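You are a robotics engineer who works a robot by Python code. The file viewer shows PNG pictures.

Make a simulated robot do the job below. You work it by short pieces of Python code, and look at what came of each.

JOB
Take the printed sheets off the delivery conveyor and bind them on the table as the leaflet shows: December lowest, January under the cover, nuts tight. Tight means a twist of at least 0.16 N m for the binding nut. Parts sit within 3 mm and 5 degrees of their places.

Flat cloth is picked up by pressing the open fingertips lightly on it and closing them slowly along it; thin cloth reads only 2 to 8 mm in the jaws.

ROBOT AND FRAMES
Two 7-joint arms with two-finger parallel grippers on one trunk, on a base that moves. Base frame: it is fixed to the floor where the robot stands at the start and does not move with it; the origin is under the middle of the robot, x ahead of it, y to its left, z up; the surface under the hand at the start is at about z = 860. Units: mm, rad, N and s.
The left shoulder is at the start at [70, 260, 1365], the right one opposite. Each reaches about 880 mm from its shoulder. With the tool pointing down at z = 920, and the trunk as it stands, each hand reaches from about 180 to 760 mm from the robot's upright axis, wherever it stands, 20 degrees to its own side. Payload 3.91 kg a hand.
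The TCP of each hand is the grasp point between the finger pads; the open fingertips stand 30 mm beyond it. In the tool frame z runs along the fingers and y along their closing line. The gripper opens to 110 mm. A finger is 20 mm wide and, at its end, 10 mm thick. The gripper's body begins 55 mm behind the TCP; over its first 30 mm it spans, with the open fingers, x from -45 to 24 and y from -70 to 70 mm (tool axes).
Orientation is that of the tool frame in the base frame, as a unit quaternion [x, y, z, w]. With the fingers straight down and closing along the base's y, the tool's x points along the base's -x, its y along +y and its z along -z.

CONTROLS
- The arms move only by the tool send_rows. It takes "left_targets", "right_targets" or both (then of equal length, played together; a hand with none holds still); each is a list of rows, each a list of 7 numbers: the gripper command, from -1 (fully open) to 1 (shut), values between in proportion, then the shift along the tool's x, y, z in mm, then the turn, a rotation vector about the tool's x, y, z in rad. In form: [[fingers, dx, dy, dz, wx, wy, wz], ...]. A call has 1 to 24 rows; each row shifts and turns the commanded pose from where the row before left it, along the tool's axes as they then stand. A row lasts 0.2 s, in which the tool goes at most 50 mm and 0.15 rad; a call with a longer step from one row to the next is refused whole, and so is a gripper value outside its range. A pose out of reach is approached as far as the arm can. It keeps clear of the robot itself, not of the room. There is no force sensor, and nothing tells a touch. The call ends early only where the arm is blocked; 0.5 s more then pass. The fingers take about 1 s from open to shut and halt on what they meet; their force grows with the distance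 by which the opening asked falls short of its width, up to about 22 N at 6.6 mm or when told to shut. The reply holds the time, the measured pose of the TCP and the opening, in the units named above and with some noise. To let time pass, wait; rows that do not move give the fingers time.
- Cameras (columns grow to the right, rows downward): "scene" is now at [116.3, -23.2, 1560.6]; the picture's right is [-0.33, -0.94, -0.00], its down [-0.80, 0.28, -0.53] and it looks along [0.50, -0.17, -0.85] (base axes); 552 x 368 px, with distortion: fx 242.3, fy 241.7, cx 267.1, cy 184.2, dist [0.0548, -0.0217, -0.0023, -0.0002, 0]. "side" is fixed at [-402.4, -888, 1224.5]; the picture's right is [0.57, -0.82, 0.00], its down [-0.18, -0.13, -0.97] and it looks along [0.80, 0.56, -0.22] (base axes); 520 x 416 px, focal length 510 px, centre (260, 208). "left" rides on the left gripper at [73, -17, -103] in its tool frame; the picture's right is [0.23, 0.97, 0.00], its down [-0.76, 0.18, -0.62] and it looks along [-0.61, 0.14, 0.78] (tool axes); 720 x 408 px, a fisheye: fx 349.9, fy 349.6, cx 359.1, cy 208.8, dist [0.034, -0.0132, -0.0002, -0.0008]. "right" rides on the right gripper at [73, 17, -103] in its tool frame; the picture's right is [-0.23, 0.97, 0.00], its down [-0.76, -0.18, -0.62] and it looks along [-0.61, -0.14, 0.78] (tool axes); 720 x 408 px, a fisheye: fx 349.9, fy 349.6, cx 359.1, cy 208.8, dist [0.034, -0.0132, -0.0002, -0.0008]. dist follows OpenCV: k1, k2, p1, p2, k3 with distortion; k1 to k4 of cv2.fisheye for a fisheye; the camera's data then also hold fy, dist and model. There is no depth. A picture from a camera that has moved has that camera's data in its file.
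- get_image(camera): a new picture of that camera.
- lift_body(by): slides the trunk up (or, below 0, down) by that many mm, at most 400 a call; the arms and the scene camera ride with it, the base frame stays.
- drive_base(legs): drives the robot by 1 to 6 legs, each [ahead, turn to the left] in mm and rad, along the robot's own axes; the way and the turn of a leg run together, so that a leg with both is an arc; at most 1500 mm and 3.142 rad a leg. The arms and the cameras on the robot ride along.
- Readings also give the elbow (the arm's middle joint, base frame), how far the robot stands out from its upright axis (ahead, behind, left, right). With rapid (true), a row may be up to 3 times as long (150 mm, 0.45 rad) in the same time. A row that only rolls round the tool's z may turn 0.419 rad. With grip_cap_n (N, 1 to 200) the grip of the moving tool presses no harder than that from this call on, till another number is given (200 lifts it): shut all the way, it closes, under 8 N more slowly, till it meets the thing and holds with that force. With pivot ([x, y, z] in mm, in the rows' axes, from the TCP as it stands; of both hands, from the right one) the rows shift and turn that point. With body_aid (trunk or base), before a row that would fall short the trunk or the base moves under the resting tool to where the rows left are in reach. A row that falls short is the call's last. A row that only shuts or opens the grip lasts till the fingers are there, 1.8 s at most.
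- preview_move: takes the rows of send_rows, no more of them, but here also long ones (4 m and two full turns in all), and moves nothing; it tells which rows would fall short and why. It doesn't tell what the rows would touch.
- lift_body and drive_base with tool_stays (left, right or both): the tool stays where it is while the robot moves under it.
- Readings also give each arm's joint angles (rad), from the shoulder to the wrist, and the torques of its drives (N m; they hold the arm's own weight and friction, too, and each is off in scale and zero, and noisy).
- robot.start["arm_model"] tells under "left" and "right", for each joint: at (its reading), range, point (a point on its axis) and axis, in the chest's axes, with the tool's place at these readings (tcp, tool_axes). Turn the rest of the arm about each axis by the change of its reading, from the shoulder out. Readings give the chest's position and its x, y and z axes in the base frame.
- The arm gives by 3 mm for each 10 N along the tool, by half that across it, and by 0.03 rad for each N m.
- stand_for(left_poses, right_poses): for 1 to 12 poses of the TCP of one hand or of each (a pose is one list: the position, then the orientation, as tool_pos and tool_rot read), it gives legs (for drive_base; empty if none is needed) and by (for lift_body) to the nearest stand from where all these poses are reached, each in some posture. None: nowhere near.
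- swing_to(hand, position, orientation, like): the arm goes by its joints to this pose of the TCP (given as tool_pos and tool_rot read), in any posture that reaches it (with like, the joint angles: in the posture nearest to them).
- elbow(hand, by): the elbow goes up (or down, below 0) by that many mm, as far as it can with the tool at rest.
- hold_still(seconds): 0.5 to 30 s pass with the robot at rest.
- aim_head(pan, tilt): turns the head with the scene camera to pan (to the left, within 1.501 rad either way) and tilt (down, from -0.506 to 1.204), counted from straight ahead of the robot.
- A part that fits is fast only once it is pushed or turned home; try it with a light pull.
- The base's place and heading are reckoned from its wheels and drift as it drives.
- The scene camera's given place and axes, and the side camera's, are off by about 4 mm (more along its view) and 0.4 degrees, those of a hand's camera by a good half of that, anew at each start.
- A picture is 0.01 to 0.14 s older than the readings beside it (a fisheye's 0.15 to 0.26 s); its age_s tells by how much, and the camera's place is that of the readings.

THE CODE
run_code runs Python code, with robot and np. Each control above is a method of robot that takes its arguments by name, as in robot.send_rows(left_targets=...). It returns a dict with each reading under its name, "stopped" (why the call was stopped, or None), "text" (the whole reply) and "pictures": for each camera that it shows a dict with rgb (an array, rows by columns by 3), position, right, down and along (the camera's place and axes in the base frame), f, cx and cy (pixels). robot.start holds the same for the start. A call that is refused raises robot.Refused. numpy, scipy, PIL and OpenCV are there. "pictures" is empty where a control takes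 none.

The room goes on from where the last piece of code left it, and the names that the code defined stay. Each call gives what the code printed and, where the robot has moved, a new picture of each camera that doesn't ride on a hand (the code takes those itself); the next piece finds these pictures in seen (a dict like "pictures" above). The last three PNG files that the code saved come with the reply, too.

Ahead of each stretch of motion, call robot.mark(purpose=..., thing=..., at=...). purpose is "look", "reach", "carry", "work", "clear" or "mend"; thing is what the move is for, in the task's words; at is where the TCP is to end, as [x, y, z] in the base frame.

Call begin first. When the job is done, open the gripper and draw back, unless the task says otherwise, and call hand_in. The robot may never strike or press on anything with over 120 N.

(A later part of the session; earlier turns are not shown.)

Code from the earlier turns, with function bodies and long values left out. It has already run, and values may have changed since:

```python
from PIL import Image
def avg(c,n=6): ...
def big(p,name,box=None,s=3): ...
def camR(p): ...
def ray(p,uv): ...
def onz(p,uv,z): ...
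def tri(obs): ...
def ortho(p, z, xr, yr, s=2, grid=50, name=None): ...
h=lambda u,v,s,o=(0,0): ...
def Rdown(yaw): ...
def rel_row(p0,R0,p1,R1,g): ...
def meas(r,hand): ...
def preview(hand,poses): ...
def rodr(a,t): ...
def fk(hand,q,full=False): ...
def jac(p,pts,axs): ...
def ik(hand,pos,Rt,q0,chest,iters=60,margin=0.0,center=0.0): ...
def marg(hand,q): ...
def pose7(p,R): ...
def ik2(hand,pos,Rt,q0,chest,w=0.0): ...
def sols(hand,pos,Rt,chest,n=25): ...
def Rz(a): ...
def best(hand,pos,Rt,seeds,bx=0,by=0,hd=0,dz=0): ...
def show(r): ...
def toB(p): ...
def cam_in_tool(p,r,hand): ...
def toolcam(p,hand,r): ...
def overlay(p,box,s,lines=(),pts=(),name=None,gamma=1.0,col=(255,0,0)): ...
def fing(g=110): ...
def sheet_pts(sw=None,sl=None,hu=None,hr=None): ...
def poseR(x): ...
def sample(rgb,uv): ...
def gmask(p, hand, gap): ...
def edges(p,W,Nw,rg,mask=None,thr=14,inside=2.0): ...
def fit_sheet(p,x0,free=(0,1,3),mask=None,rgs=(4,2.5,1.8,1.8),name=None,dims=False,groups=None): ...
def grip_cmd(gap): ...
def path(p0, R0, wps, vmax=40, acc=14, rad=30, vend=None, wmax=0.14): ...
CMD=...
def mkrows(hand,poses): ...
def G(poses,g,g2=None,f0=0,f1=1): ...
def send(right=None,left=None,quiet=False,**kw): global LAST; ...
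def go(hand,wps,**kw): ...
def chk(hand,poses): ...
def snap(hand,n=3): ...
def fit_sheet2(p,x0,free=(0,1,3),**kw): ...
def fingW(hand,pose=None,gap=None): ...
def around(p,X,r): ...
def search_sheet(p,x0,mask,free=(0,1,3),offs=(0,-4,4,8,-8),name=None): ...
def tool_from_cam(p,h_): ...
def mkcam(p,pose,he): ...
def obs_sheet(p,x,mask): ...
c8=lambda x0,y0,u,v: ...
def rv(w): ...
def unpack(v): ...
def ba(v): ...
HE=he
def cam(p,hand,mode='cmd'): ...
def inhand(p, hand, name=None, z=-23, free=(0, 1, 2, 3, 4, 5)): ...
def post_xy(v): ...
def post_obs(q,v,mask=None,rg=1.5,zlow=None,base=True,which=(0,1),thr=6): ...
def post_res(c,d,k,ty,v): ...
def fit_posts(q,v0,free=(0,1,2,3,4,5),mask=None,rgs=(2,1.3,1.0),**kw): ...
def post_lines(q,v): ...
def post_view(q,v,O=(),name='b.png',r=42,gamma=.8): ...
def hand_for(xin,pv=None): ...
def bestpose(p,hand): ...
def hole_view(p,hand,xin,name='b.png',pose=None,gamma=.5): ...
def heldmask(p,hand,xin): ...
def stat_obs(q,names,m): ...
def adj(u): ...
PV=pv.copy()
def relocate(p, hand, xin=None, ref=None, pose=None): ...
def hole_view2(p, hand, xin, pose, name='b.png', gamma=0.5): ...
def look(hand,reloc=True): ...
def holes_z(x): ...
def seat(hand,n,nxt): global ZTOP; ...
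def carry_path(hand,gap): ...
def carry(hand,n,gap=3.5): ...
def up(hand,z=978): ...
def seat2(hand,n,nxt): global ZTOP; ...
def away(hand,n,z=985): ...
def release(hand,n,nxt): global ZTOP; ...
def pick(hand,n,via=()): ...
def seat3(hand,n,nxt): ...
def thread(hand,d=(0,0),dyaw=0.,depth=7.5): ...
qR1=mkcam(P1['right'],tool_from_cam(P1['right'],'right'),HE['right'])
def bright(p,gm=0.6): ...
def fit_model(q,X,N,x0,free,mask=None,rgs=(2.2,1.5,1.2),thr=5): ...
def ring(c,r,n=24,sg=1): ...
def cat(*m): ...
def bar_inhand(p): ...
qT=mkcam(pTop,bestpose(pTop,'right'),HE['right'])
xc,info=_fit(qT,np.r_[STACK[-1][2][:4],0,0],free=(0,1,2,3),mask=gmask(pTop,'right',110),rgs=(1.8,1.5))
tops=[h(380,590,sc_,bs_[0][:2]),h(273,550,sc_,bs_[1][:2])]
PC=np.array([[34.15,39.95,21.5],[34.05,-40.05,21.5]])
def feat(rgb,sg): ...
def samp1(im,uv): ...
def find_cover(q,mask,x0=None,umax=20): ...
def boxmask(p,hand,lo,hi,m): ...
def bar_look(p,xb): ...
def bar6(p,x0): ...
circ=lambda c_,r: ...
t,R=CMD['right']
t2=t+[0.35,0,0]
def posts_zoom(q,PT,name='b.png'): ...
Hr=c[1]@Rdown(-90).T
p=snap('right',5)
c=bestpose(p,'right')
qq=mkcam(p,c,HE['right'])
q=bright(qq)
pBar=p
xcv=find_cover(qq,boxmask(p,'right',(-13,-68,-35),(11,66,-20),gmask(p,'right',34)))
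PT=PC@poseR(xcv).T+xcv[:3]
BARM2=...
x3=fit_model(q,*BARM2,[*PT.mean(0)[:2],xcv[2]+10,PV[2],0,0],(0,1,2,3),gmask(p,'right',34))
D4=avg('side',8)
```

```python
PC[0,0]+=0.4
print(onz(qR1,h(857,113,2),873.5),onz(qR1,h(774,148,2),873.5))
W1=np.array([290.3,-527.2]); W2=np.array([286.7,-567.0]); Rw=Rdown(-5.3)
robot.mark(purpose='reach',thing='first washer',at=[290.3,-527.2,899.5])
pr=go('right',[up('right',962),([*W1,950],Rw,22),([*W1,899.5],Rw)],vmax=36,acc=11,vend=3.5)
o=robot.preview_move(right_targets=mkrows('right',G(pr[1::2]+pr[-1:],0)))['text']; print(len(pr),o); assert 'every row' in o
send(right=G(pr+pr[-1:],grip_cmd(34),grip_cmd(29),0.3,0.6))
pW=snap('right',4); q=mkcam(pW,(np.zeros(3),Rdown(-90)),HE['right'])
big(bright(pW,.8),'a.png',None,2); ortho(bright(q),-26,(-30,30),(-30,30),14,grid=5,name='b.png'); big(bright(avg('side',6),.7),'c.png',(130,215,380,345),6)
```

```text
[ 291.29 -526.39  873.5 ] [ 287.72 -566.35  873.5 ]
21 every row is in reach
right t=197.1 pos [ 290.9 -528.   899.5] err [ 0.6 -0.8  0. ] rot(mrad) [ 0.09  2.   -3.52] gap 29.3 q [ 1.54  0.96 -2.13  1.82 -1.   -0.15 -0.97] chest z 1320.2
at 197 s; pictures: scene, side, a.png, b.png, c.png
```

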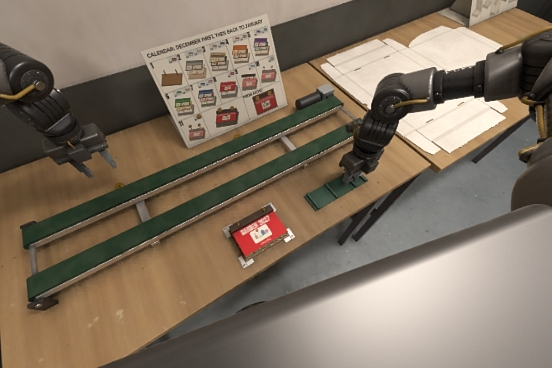

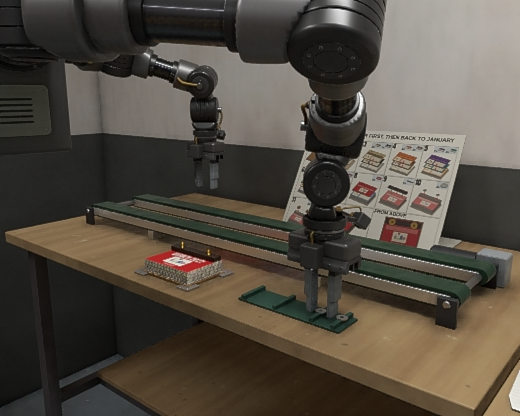

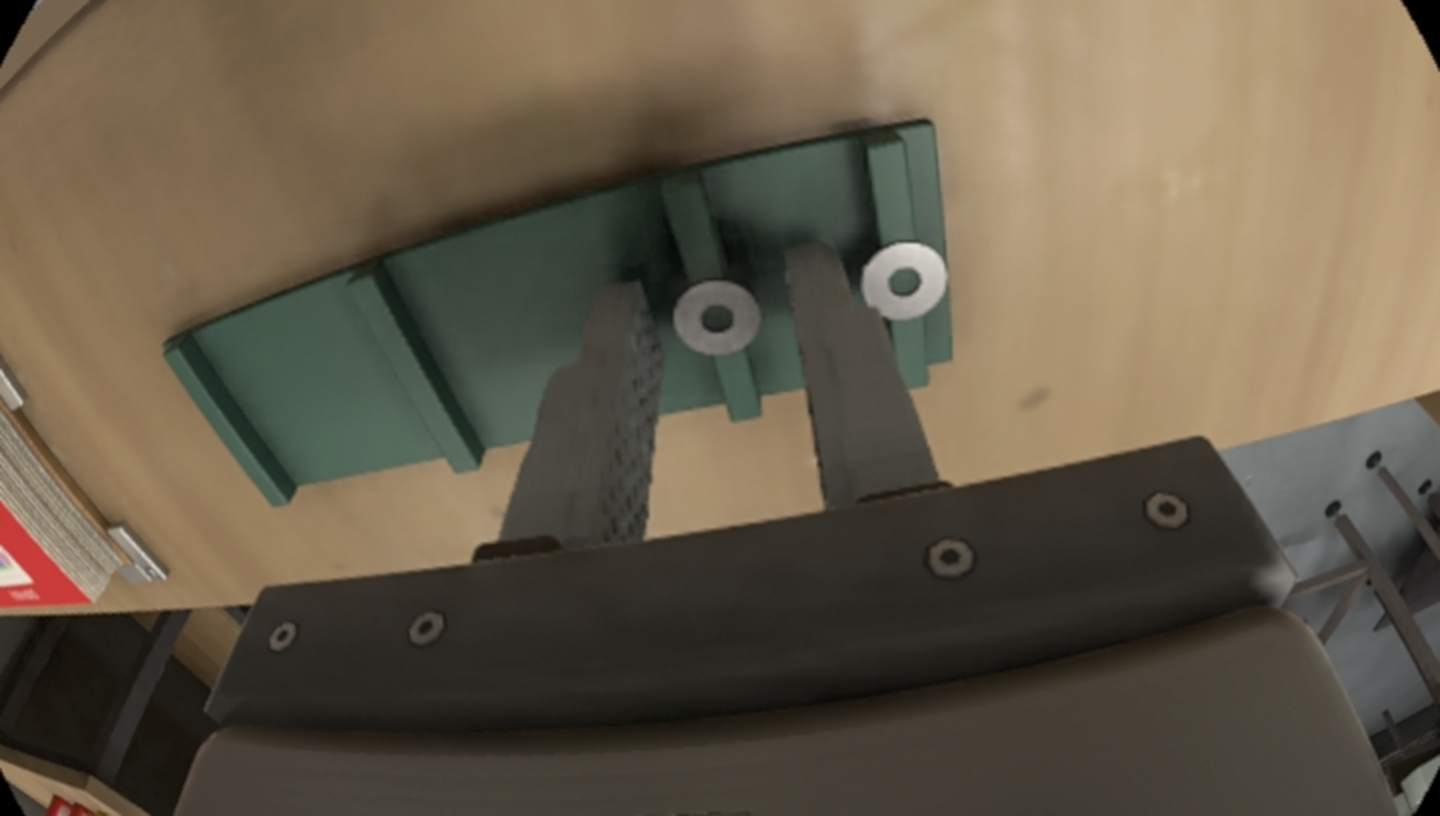

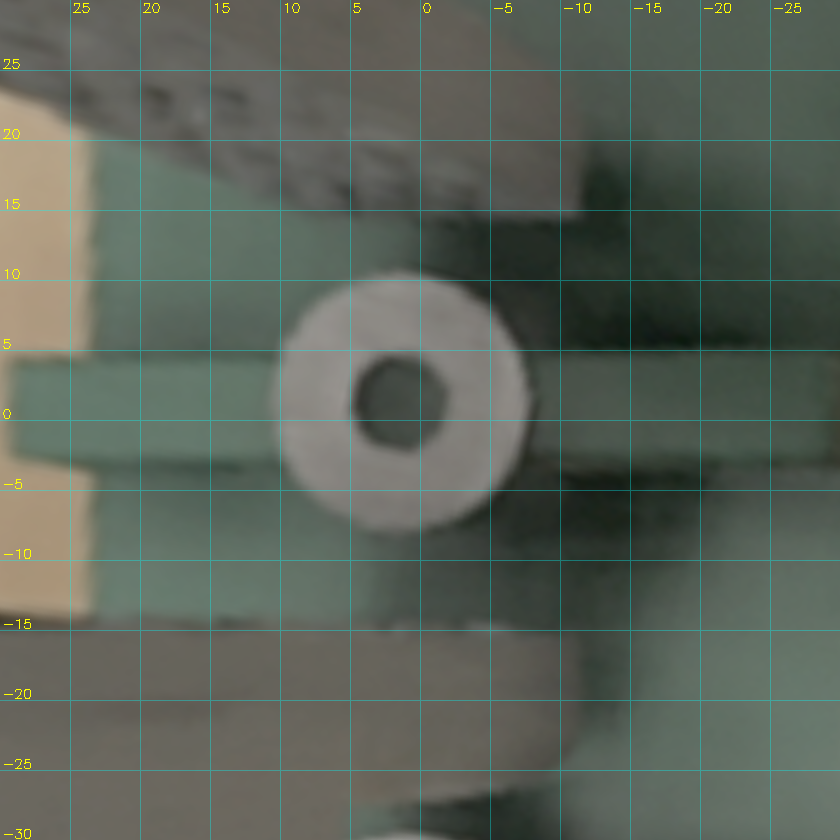

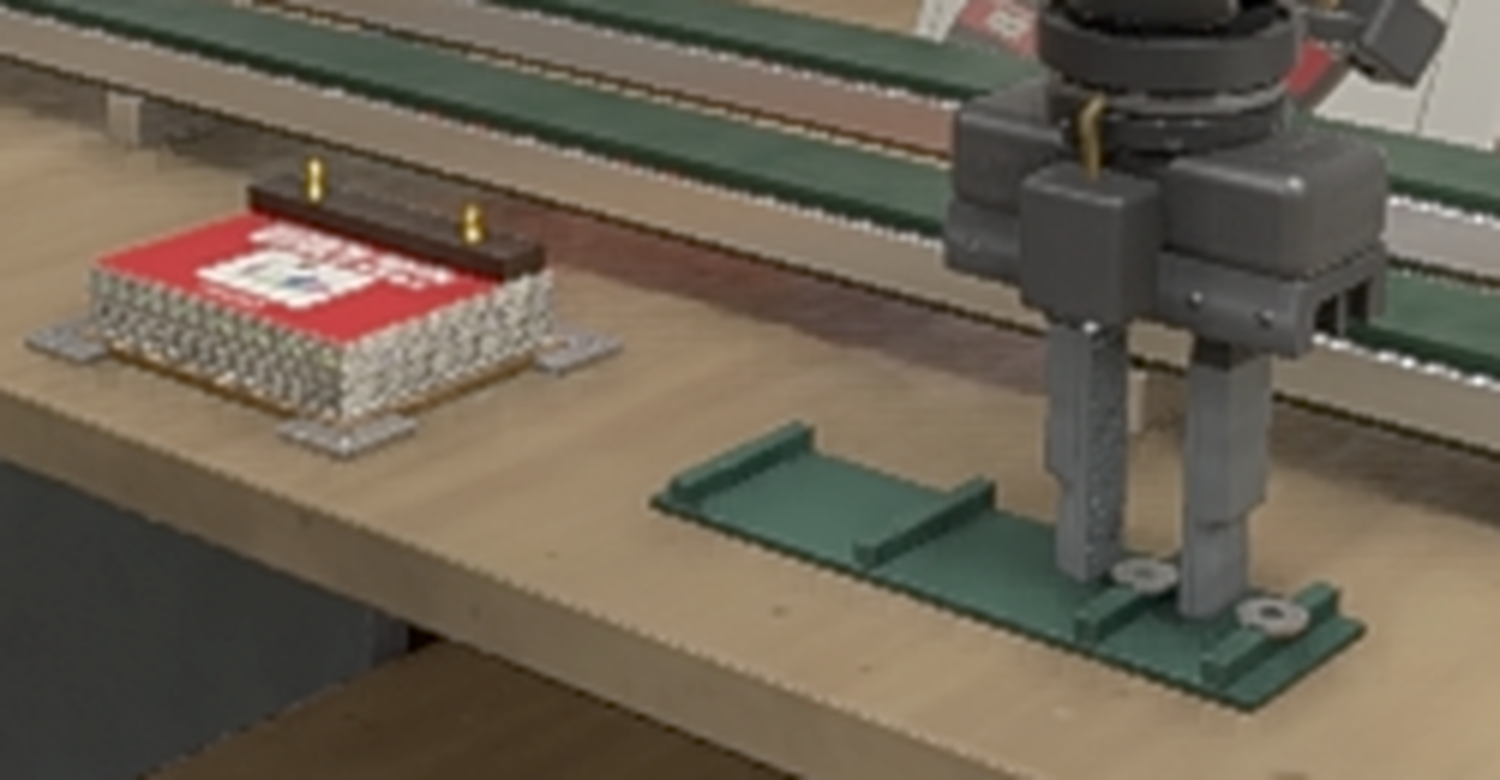

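```python
def fit_washer(p,x0,free=(0,1),ro=9.1,ri=3.4,gap=None):
    q=mkcam(p,(np.zeros(3),Rdown(-90)),HE['right']); X,N=cat(ring((0,0,0),ro,40),ring((0,0,0),ri,24,sg=-1))
    m=gmask(p,'right',gap) if gap else None
    x,n_,mad=fit_model(q,X,N,x0,free,m,rgs=(2.0,1.3,1.0),thr=8)
    W=X+x[:3]; off,ok=edges(q,W,N,1.0,m,thr=8); return x,n_,mad,ro+np.median(off[:40][ok[:40]]),ri-np.median(off[40:][ok[40:]])
for z in (-24,-26):
    A=fit_washer(pW,[1.3,1.4+(z+26)*-.57,z,0,0,0]); B=fit_washer(pW,[-38.7,1.4+(z+26)*-.57,z,0,0,0]); print(z,A[0][:2],A[1:],B[0][:2],B[1:],'spacing',np.linalg.norm(A[0][:2]-B[0][:2]))
send(right=[(*CMD['right'],1.0)],grip_cap_n=10)
pW1=snap('right',4); print(pW1['gap'],fit_washer(pW1,[0,1.4,-26,0,0,0]))
q=mkcam(pW1,(np.zeros(3),Rdown(-90)),HE['right']); ortho(bright(q),-26,(-25,25),(-25,25),14,grid=5,name='b.png');
```

```text
-24 [1.   0.35] (64, 0.1, np.float64(8.899999999999999), np.float64(3.4000000000000004)) [-38.52   0.21] (64, 0.1, np.float64(8.899999999999999), np.float64(3.5)) spacing 39.5138436023714
-26 [1.3  1.47] (64, 0.1, np.float64(9.1), np.float64(3.5)) [-38.87   1.33] (64, 0.09, np.float64(9.1), np.float64(3.5)) spacing 40.1687593297612
right t=198.5 pos [ 291.7 -526.6  900.3] err [1.4 0.6 0.8] rot(mrad) [ 2.09  1.91 -3.52] gap 17.4 q [ 1.54  0.96 -2.13  1.82 -1.   -0.15 -0.97] chest z 1320.2
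17.4 (array([  0.22,   1.45, -26.  ,   0.  ,   0.  ,   0.  ]), 64, 0.1, np.float64(9.0), np.float64(3.5))
at 199 s; pictures: scene, side, b.png
```

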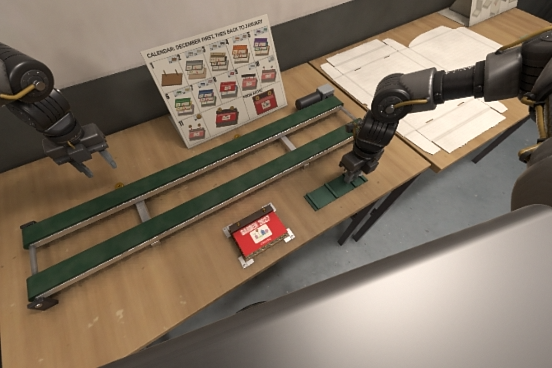

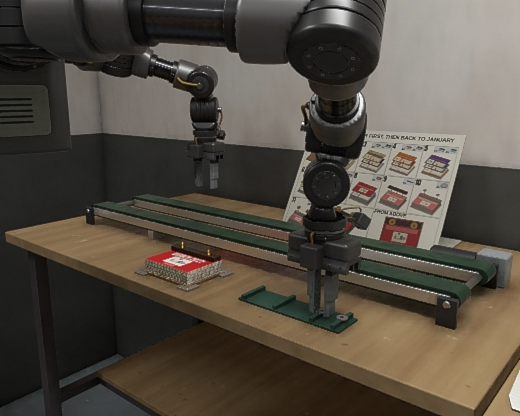

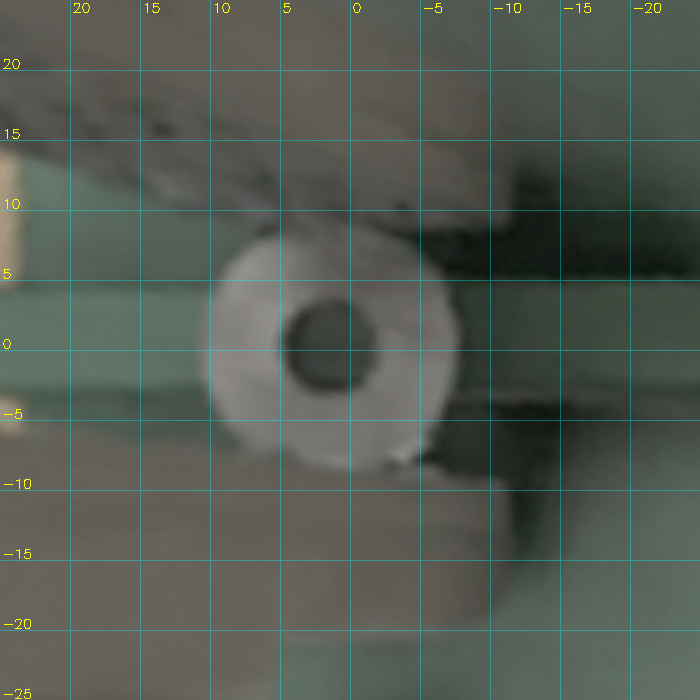

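```python
def small_target(hand,xin,k,R,off=(0,0)):
    Hr=R@Rdown(-90).T; return post_xy(PV)[k]+np.array([-0.1,-0.4])-(Hr@xin[:3])[:2]+off
def small_look(p,hand,xin,k,gap,rad=9.5,thick=2,name='b.png',ri=3.5,zoom=26):
    c=bestpose(p,hand); q=mkcam(p,c,HE[hand]); Hr=c[1]@Rdown(-90).T
    m=boxmask(p,hand,xin[:3]+[-rad,-rad,-thick],xin[:3]+[rad,rad,0],gmask(p,hand,gap))
    x=find_cover(q,m,umax=15); PT=PC@poseR(x).T+x[:3]; hc=c[0]+Hr@xin[:3]; d=PT[k]-hc; print('post top - part top',d,'TCP-cmd',c[0]-p['cmd'][0])
    b=around(q,hc-[0,0,thick/2],zoom); s=700/(2*zoom)
    Image.fromarray(np.hstack([overlay(q,b,s,gamma=.6),overlay(q,b,s,[circ(PT[k],2.1),circ(hc,ri)],gamma=.6,col=(0,255,0))])).save(name); return d,x
xw=np.array([0.15,1.17,-25.5,0,0,0]); xy=small_target('right',xw,0,Rw)
robot.mark(purpose='carry',thing='first washer',at=[float(xy[0]),float(xy[1]),932])
t,R=CMD['right']; pr=go('right',[([t[0],t[1],968],R,35),([*xy,968],Rw,14),([*xy,941.5],Rw)],vmax=40,acc=11,vend=3.5)
send(right=G(pr+pr[-1:],1.0))
p=snap('right',6); f=fit_washer(p,xw,ro=9,ri=3.5); print(p['gap'],f); xw[:2]=f[0][:2]
d,xcv=small_look(p,'right',xw,0,18); big(bright(p,.8),'a.png',None,2)
```

```text
right t=202.6 pos [ 360.1 -156.1  941.3] err [-0.11 -0.02 -0.2 ] rot(mrad) [ 0.18  4.   -3.52] gap 17.3 q [ 1.52  0.05 -1.97  1.91 -1.21 -0.18  0.06] chest z 1326.4
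17.3 (array([ -0.05,   0.9 , -25.5 ,   0.  ,   0.  ,   0.  ]), 59, 0.36, np.float64(9.0), np.float64(3.2))
cover [ 320.83 -191.74  890.14] -5.34 n 2622 rms 0.039
post top - part top [-0.49  0.87 -4.11] TCP-cmd [ 0.22 -0.06 -0.25]
at 203 s; pictures: scene, side, b.png, a.png
```

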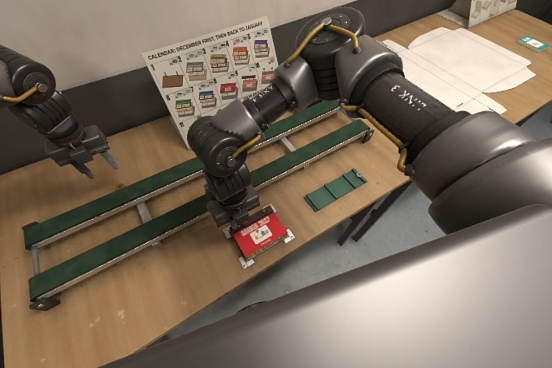

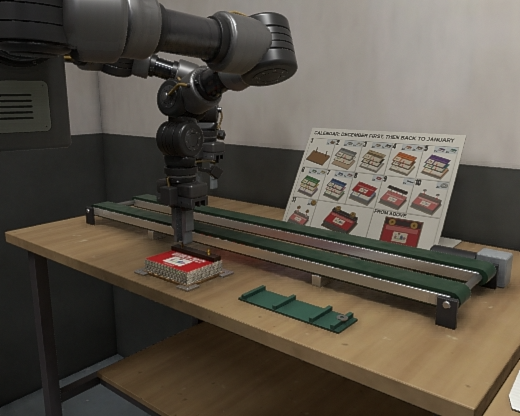

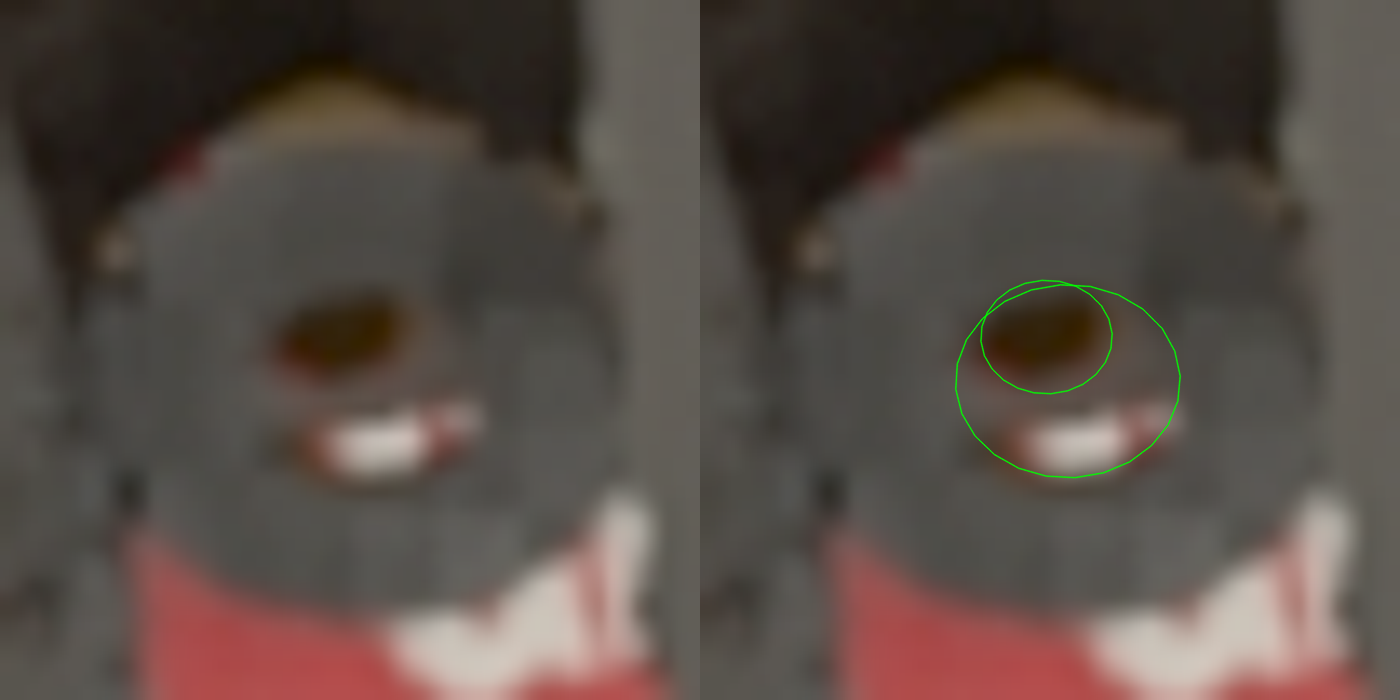

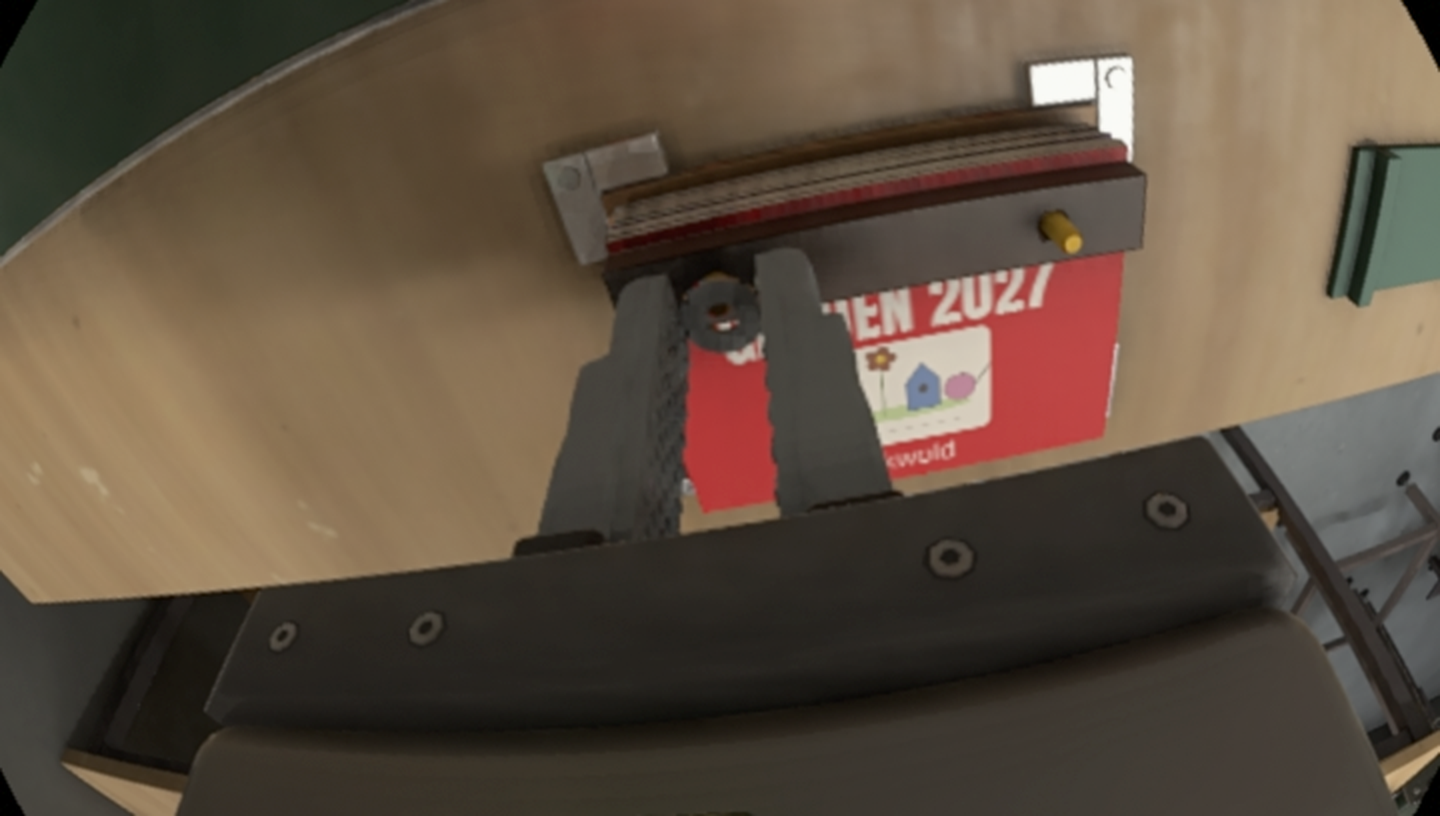

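```python
q=mkcam(p,bestpose(p,'right'),HE['right']); PT=PC@poseR(xcv).T+xcv[:3]; print('right post direct - predicted',onz(q,h(1072.5,244,2),PT[1][2])-PT[1])
xw[:2]=[0.15,1.17]
t,R=CMD['right']; t2=t+[-0.1,0.65,0]
send(right=[(t2-[0,0,z],R,1.0) for z in (0.3,1.8,4,7,7)])
p=snap('right',6); f=fit_washer(p,xw,ro=9,ri=3.5); print(p['gap'],f)
d,xcv=small_look(p,'right',xw,0,18)
```

```text
right post direct - predicted [0.75 0.62 0.  ]
right t=203.8 pos [ 361.1 -155.3  934.2] err [ 0.99  0.13 -0.3 ] rot(mrad) [ 0.18  4.   -3.52] gap 17.3 q [ 1.5   0.04 -1.97  1.9  -1.2  -0.19  0.05] chest z 1326.4
17.3 (array([  0.23,   1.1 , -25.5 ,   0.  ,   0.  ,   0.  ]), 63, 0.31, np.float64(8.9), np.float64(3.75))
cover [ 321.29 -192.02  889.1 ] -5.31 n 2703 rms 0.037
post top - part top [-0.26 -0.35  2.22] TCP-cmd [ 0.79  0.05 -0.63]
at 204 s; pictures: scene, side, b.png
```

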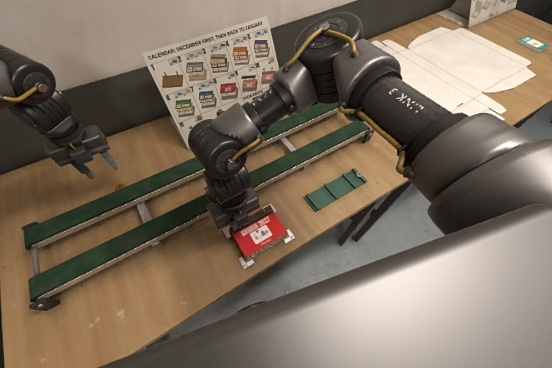

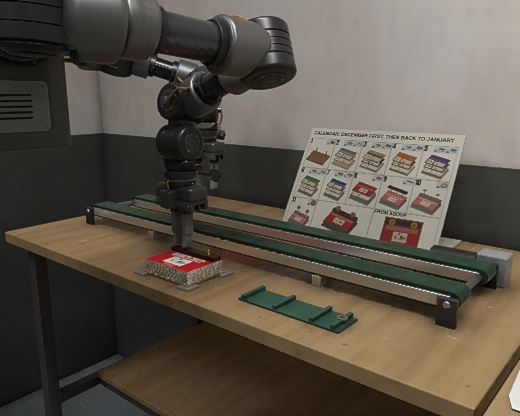

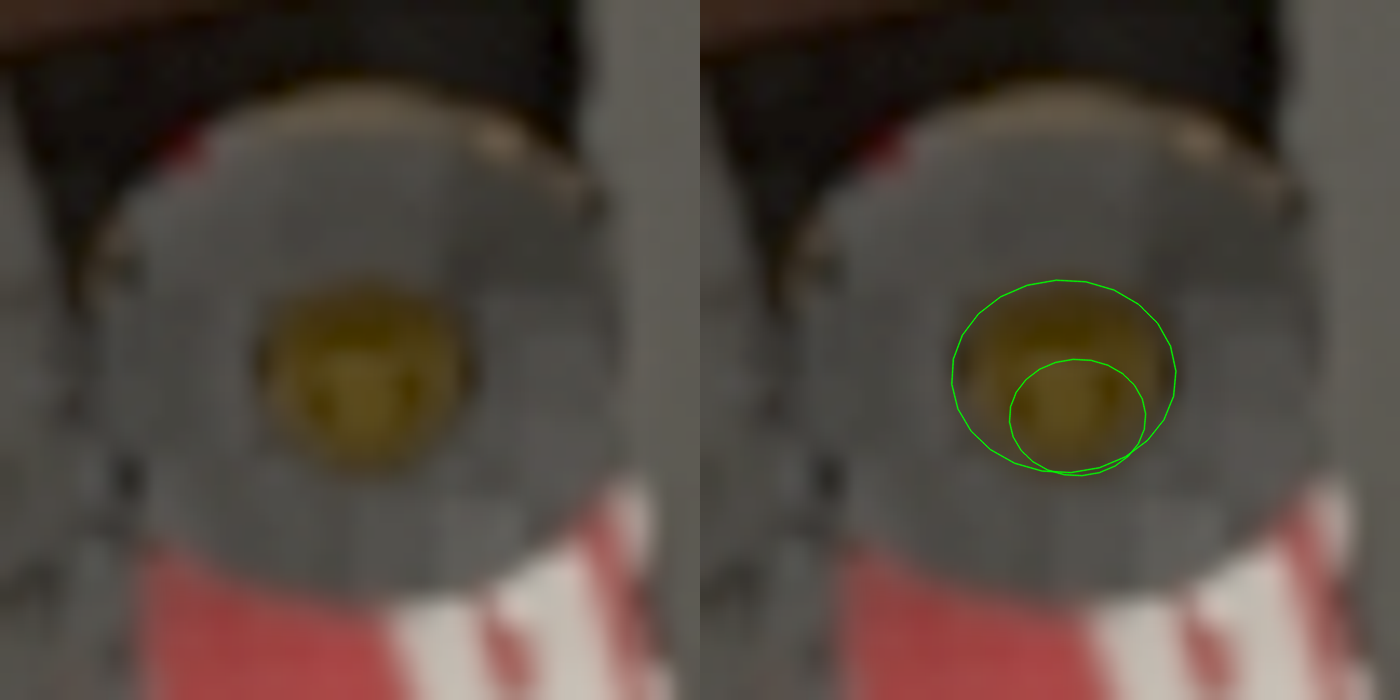

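```python
t,R=CMD['right']
send(right=[(t-[0,0,z],R,1.0) for z in (1.5,3.3,4.2)],quiet=True)
robot.mark(purpose='clear',thing='first washer',at=[float(t[0]),float(t[1]),960])
send(right=[(*CMD['right'],grip_cmd(29))])
p=snap('right',5); c=bestpose(p,'right'); q=mkcam(p,c,HE['right']); xcv=find_cover(q,gmask(p,'right',29),umax=15); PT=PC@poseR(xcv).T+xcv[:3]
wz=np.r_[PT[0][:2],xcv[2]+12]; b=around(q,wz,32)
Image.fromarray(np.hstack([overlay(q,b,11,gamma=.6),overlay(q,b,11,[circ(PT[0],2.1),circ(wz,9)],gamma=.6,col=(0,255,0))])).save('b.png'); big(bright(p,.8),'a.png',None,2)
```

```text
right t=205.0 pos [ 360.3 -154.4  931.1] err [0.19 1.03 0.8 ] rot(mrad) [ 0.09  2.   -3.52] gap 29.3 q [ 1.5   0.04 -1.98  1.89 -1.2  -0.19  0.04] chest z 1326.4
cover [ 320.68 -192.12  890.98] -5.28 n 2248 rms 0.039
at 205 s; pictures: scene, side, b.png, a.png
```

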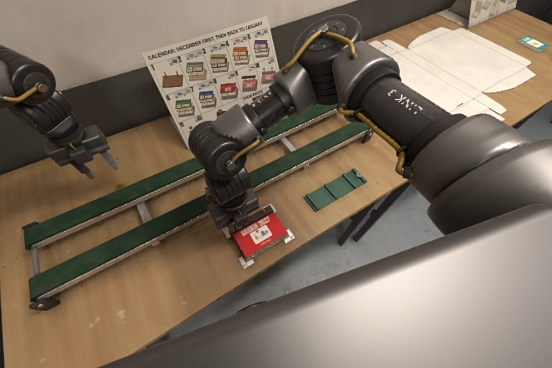

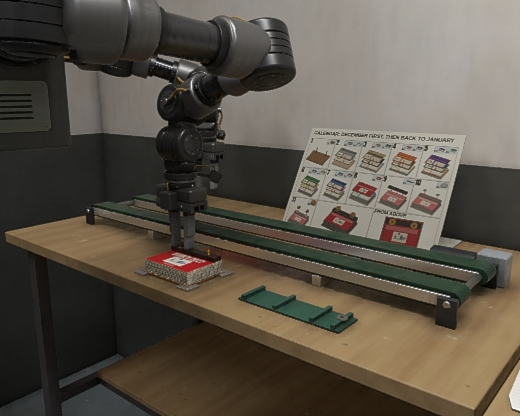

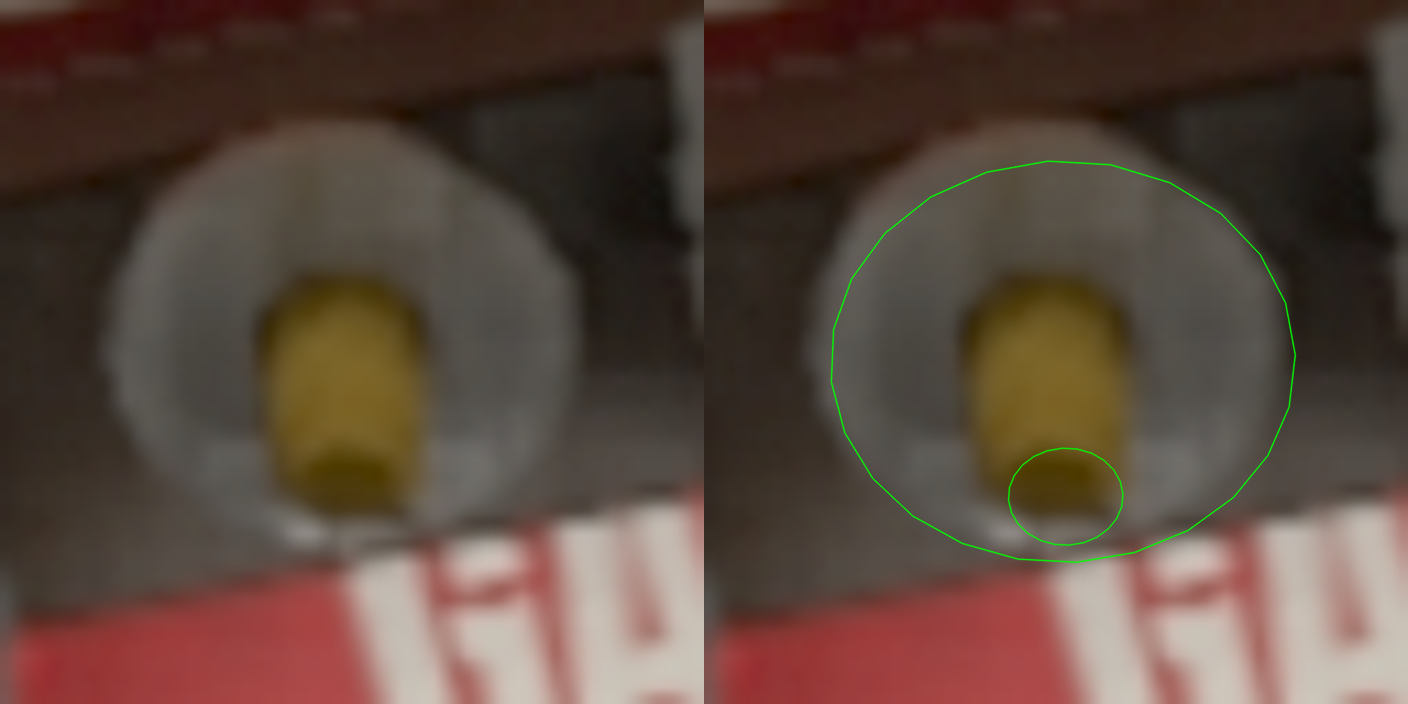

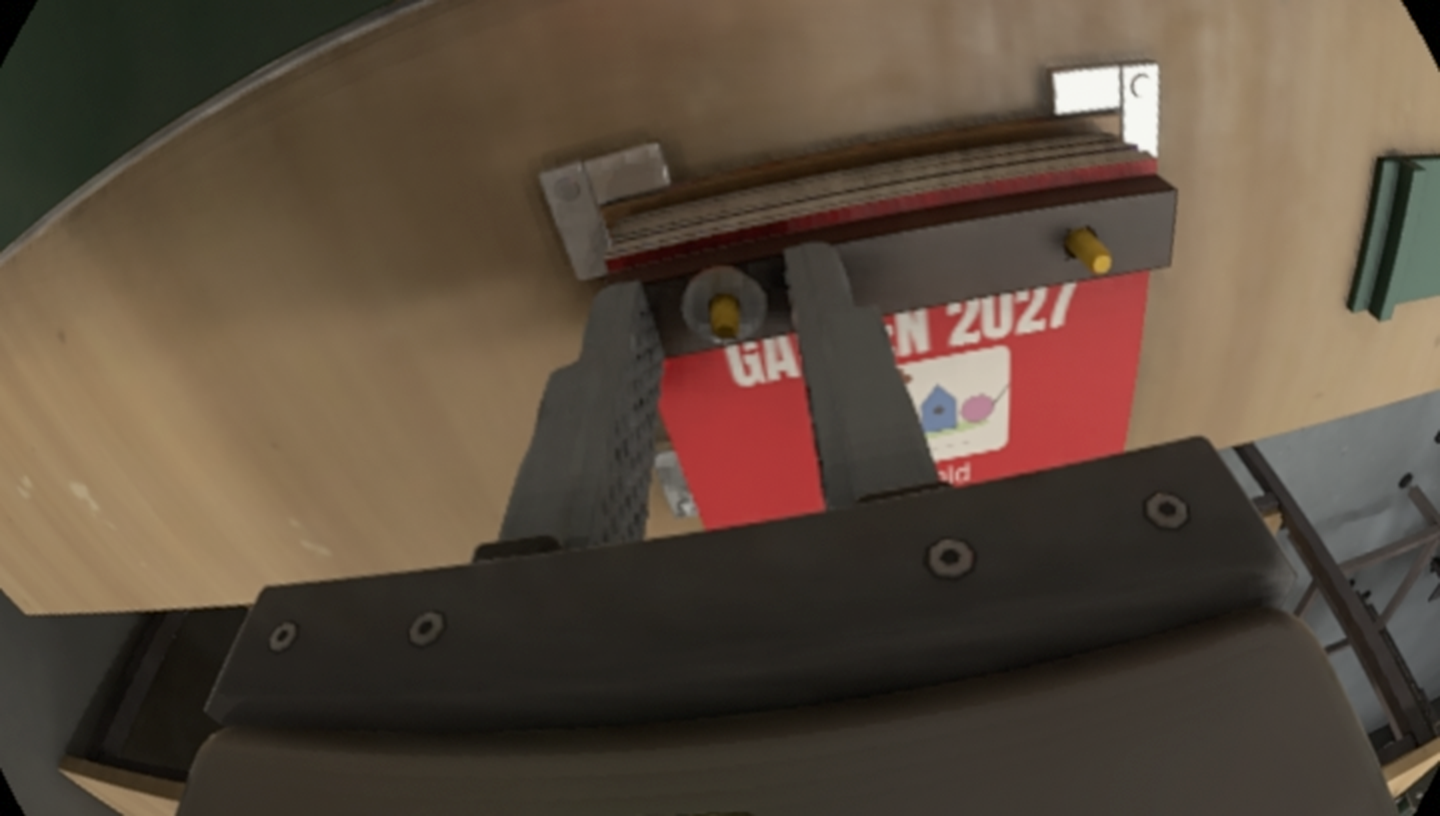

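```python
def in_cover(q,x):
    q=dict(q); R=poseR(x); Rc=camR(q)@R; q['position']=R.T@(q['position']-x[:3]); q['right'],q['down'],q['along']=Rc; return q
def blob(p,uv,r=9):
    return overlay(p,(int(uv[0])-r,int(uv[1])-r,int(uv[0])+r,int(uv[1])+r),1)
v3=(in_cover(q,xcv),[h(350,482,11,b[:2]),h(1101,263,2)])
qb=mkcam(pBar,bestpose(pBar,'right'),HE['right']); xcb=find_cover(qb,boxmask(pBar,'right',(-13,-68,-35),(11,66,-20),gmask(pBar,'right',34))); PCo=PC.copy(); PCo[0,0]-=0.4; PTb=PCo@poseR(xcb).T+xcb[:3]
v2=(in_cover(qb,xcb),[h(312,425,14,around(qb,PTb[0]-[0,0,5],22)[:2]),h(309,385,14,around(qb,PTb[1]-[0,0,5],22)[:2])])
v1=(in_cover(qT,xc),tops)
for k in (0,1): print(tri([(v_[0],v_[1][k]) for v_ in (v1,v2,v3)]))
PC=np.array([tri([(v_[0],v_[1][k]) for v_ in (v1,v2,v3)])[0] for k in (0,1)])
W2=np.array([286.0,-566.0])
robot.mark(purpose='reach',thing='second washer',at=[286.0,-566.0,899.5])
pr=go('right',[up('right',962),([*W2,950],Rw,22),([*W2,899.5],Rw)],vmax=40,acc=11,vend=3.5)
send(right=G(pr+pr[-1:],grip_cmd(29)))
pW=snap('right',4); f=fit_washer(pW,[0,1,-25.5,0,0,0],ro=9,ri=3.5); print(f); big(bright(pW,.8),'a.png',None,1.5)
assert f[1]>50 and f[2]<0.25 and np.abs(f[0][:2]).max()<3
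send(right=[(*CMD['right'],1.0)],grip_cap_n=10,quiet=True)
pW1=snap('right',4); f=fit_washer(pW1,[0,f[0][1],-25.5,0,0,0],ro=9,ri=3.5); print(pW1['gap'],f); xw=f[0].copy(); assert 16<pW1['gap']<19
xy=small_target('right',xw,1,Rw,(-0.1,0.55))
robot.mark(purpose='carry',thing='second washer',at=[float(xy[0]),float(xy[1]),930.5])
t,R=CMD['right']; pr=go('right',[([t[0],t[1],968],R,35),([*xy,968],Rw,14),([*xy,941.0],Rw)],vmax=40,acc=11,vend=3.5)
send(right=G(pr+pr[-1:],1.0))
p=snap('right',6); print(p['gap'],fit_washer(p,xw,ro=9,ri=3.5))
d,xcv=small_look(p,'right',xw,1,18); big(bright(p,.8),'c.png',None,1.5)
```

```text
cover [ 321.17 -192.    890.05] -5.22 n 4539 rms 0.016
(array([34.68, 40.47, 20.82]), [array([-0.4, -0.1]), array([ 0.1, -0.2]), array([-0.3,  0.4])])
(array([ 34.4 , -39.75,  20.62]), [array([0.1, 0.1]), array([-0.3, -0.2]), array([-0.1,  0.1])])
right t=209.4 pos [ 286.  -567.3  902.1] err [ 0.  -1.3  2.6] rot(mrad) [ 0.18  4.   -3.52] gap 29.3 q [ 1.53  1.02 -2.11  1.73 -1.   -0.1  -1.1 ] chest z 1320.4
(array([  0.63,  -0.63, -25.5 ,   0.  ,   0.  ,   0.  ]), 64, 0.1, np.float64(9.0), np.float64(3.4000000000000004))
17.5 (array([  0.05,  -0.45, -25.5 ,   0.  ,   0.  ,   0.  ]), 64, 0.17, np.float64(9.0), np.float64(3.4000000000000004))
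right t=214.8 pos [ 352.1 -234.2  940.9] err [ 1.19  0.72 -0.1 ] rot(mrad) [ 0.    0.   -3.52] gap 17.5 q [ 1.52  0.26 -1.98  2.   -1.21 -0.22 -0.07] chest z 1325.4
17.5 (array([  0.39,  -0.52, -25.5 ,   0.  ,   0.  ,   0.  ]), 55, 0.26, np.float64(9.0), np.float64(3.3000000000000003))
cover [ 320.69 -192.01  888.85] -5.22 n 1462 rms 0.039
post top - part top [-1.31 -0.23 -5.85] TCP-cmd [ 1.28  0.4  -0.18]
at 215 s; pictures: scene, side, a.png, b.png, c.png
```

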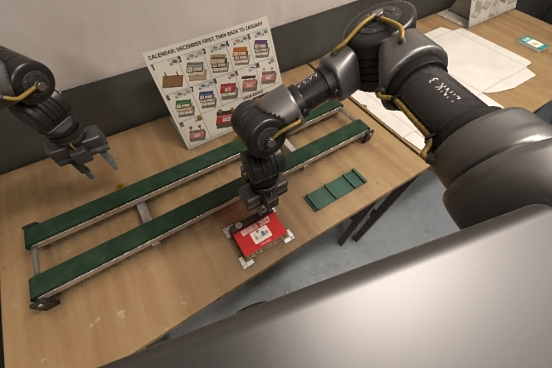

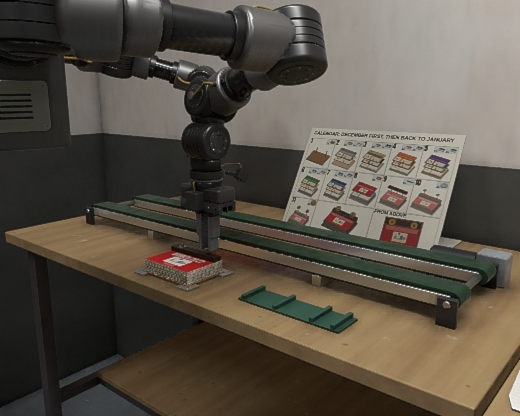

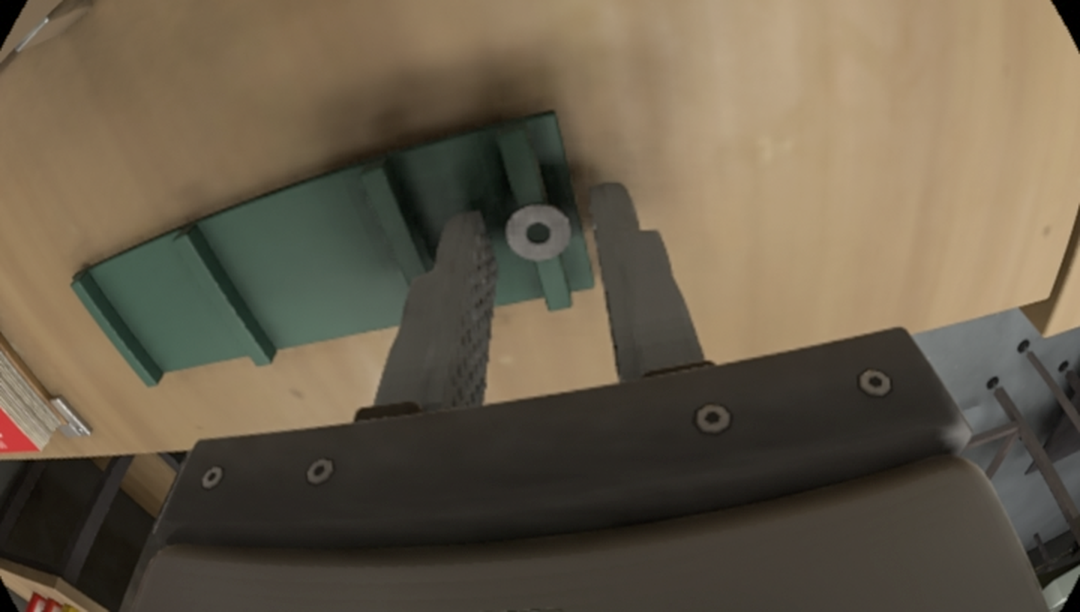

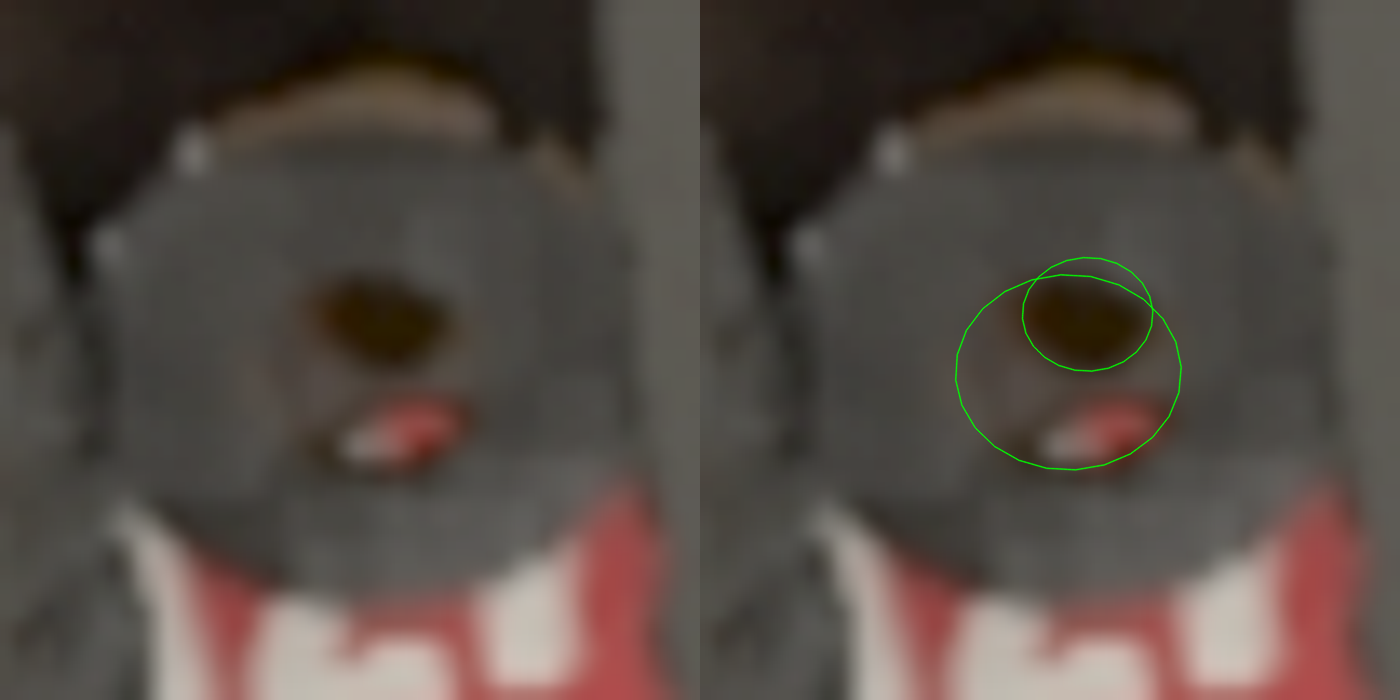

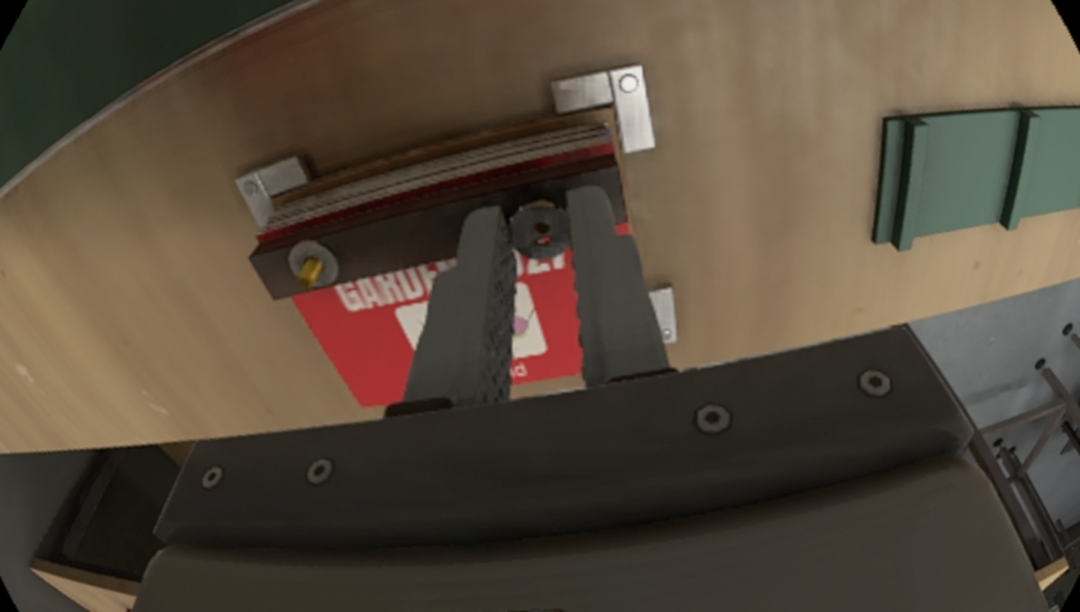

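```python
t,R=CMD['right']; t2=t+[-0.6,-0.4,0]
send(right=[(t2-[0,0,z],R,1.0) for z in (0.3,1.8,4,7,7)])
p=snap('right',6); f=fit_washer(p,xw,ro=9,ri=3.5); print(p['gap'],f)
d,xcv=small_look(p,'right',xw,1,18)
```

```text
right t=216.1 pos [ 351.3 -236.4  933.3] err [ 0.99 -1.08 -0.7 ] rot(mrad) [-2.    0.09 -3.52] gap 17.5 q [ 1.5   0.26 -1.98  1.99 -1.2  -0.23 -0.09] chest z 1325.4
17.5 (array([  0.04,  -0.59, -25.5 ,   0.  ,   0.  ,   0.  ]), 63, 0.23, np.float64(9.0), np.float64(3.45))
cover [ 321.02 -193.09  889.2 ] -5.29 n 1552 rms 0.037
post top - part top [0.15 0.56 1.7 ] TCP-cmd [ 0.72 -1.08 -0.38]
at 216 s; pictures: scene, side, b.png
```

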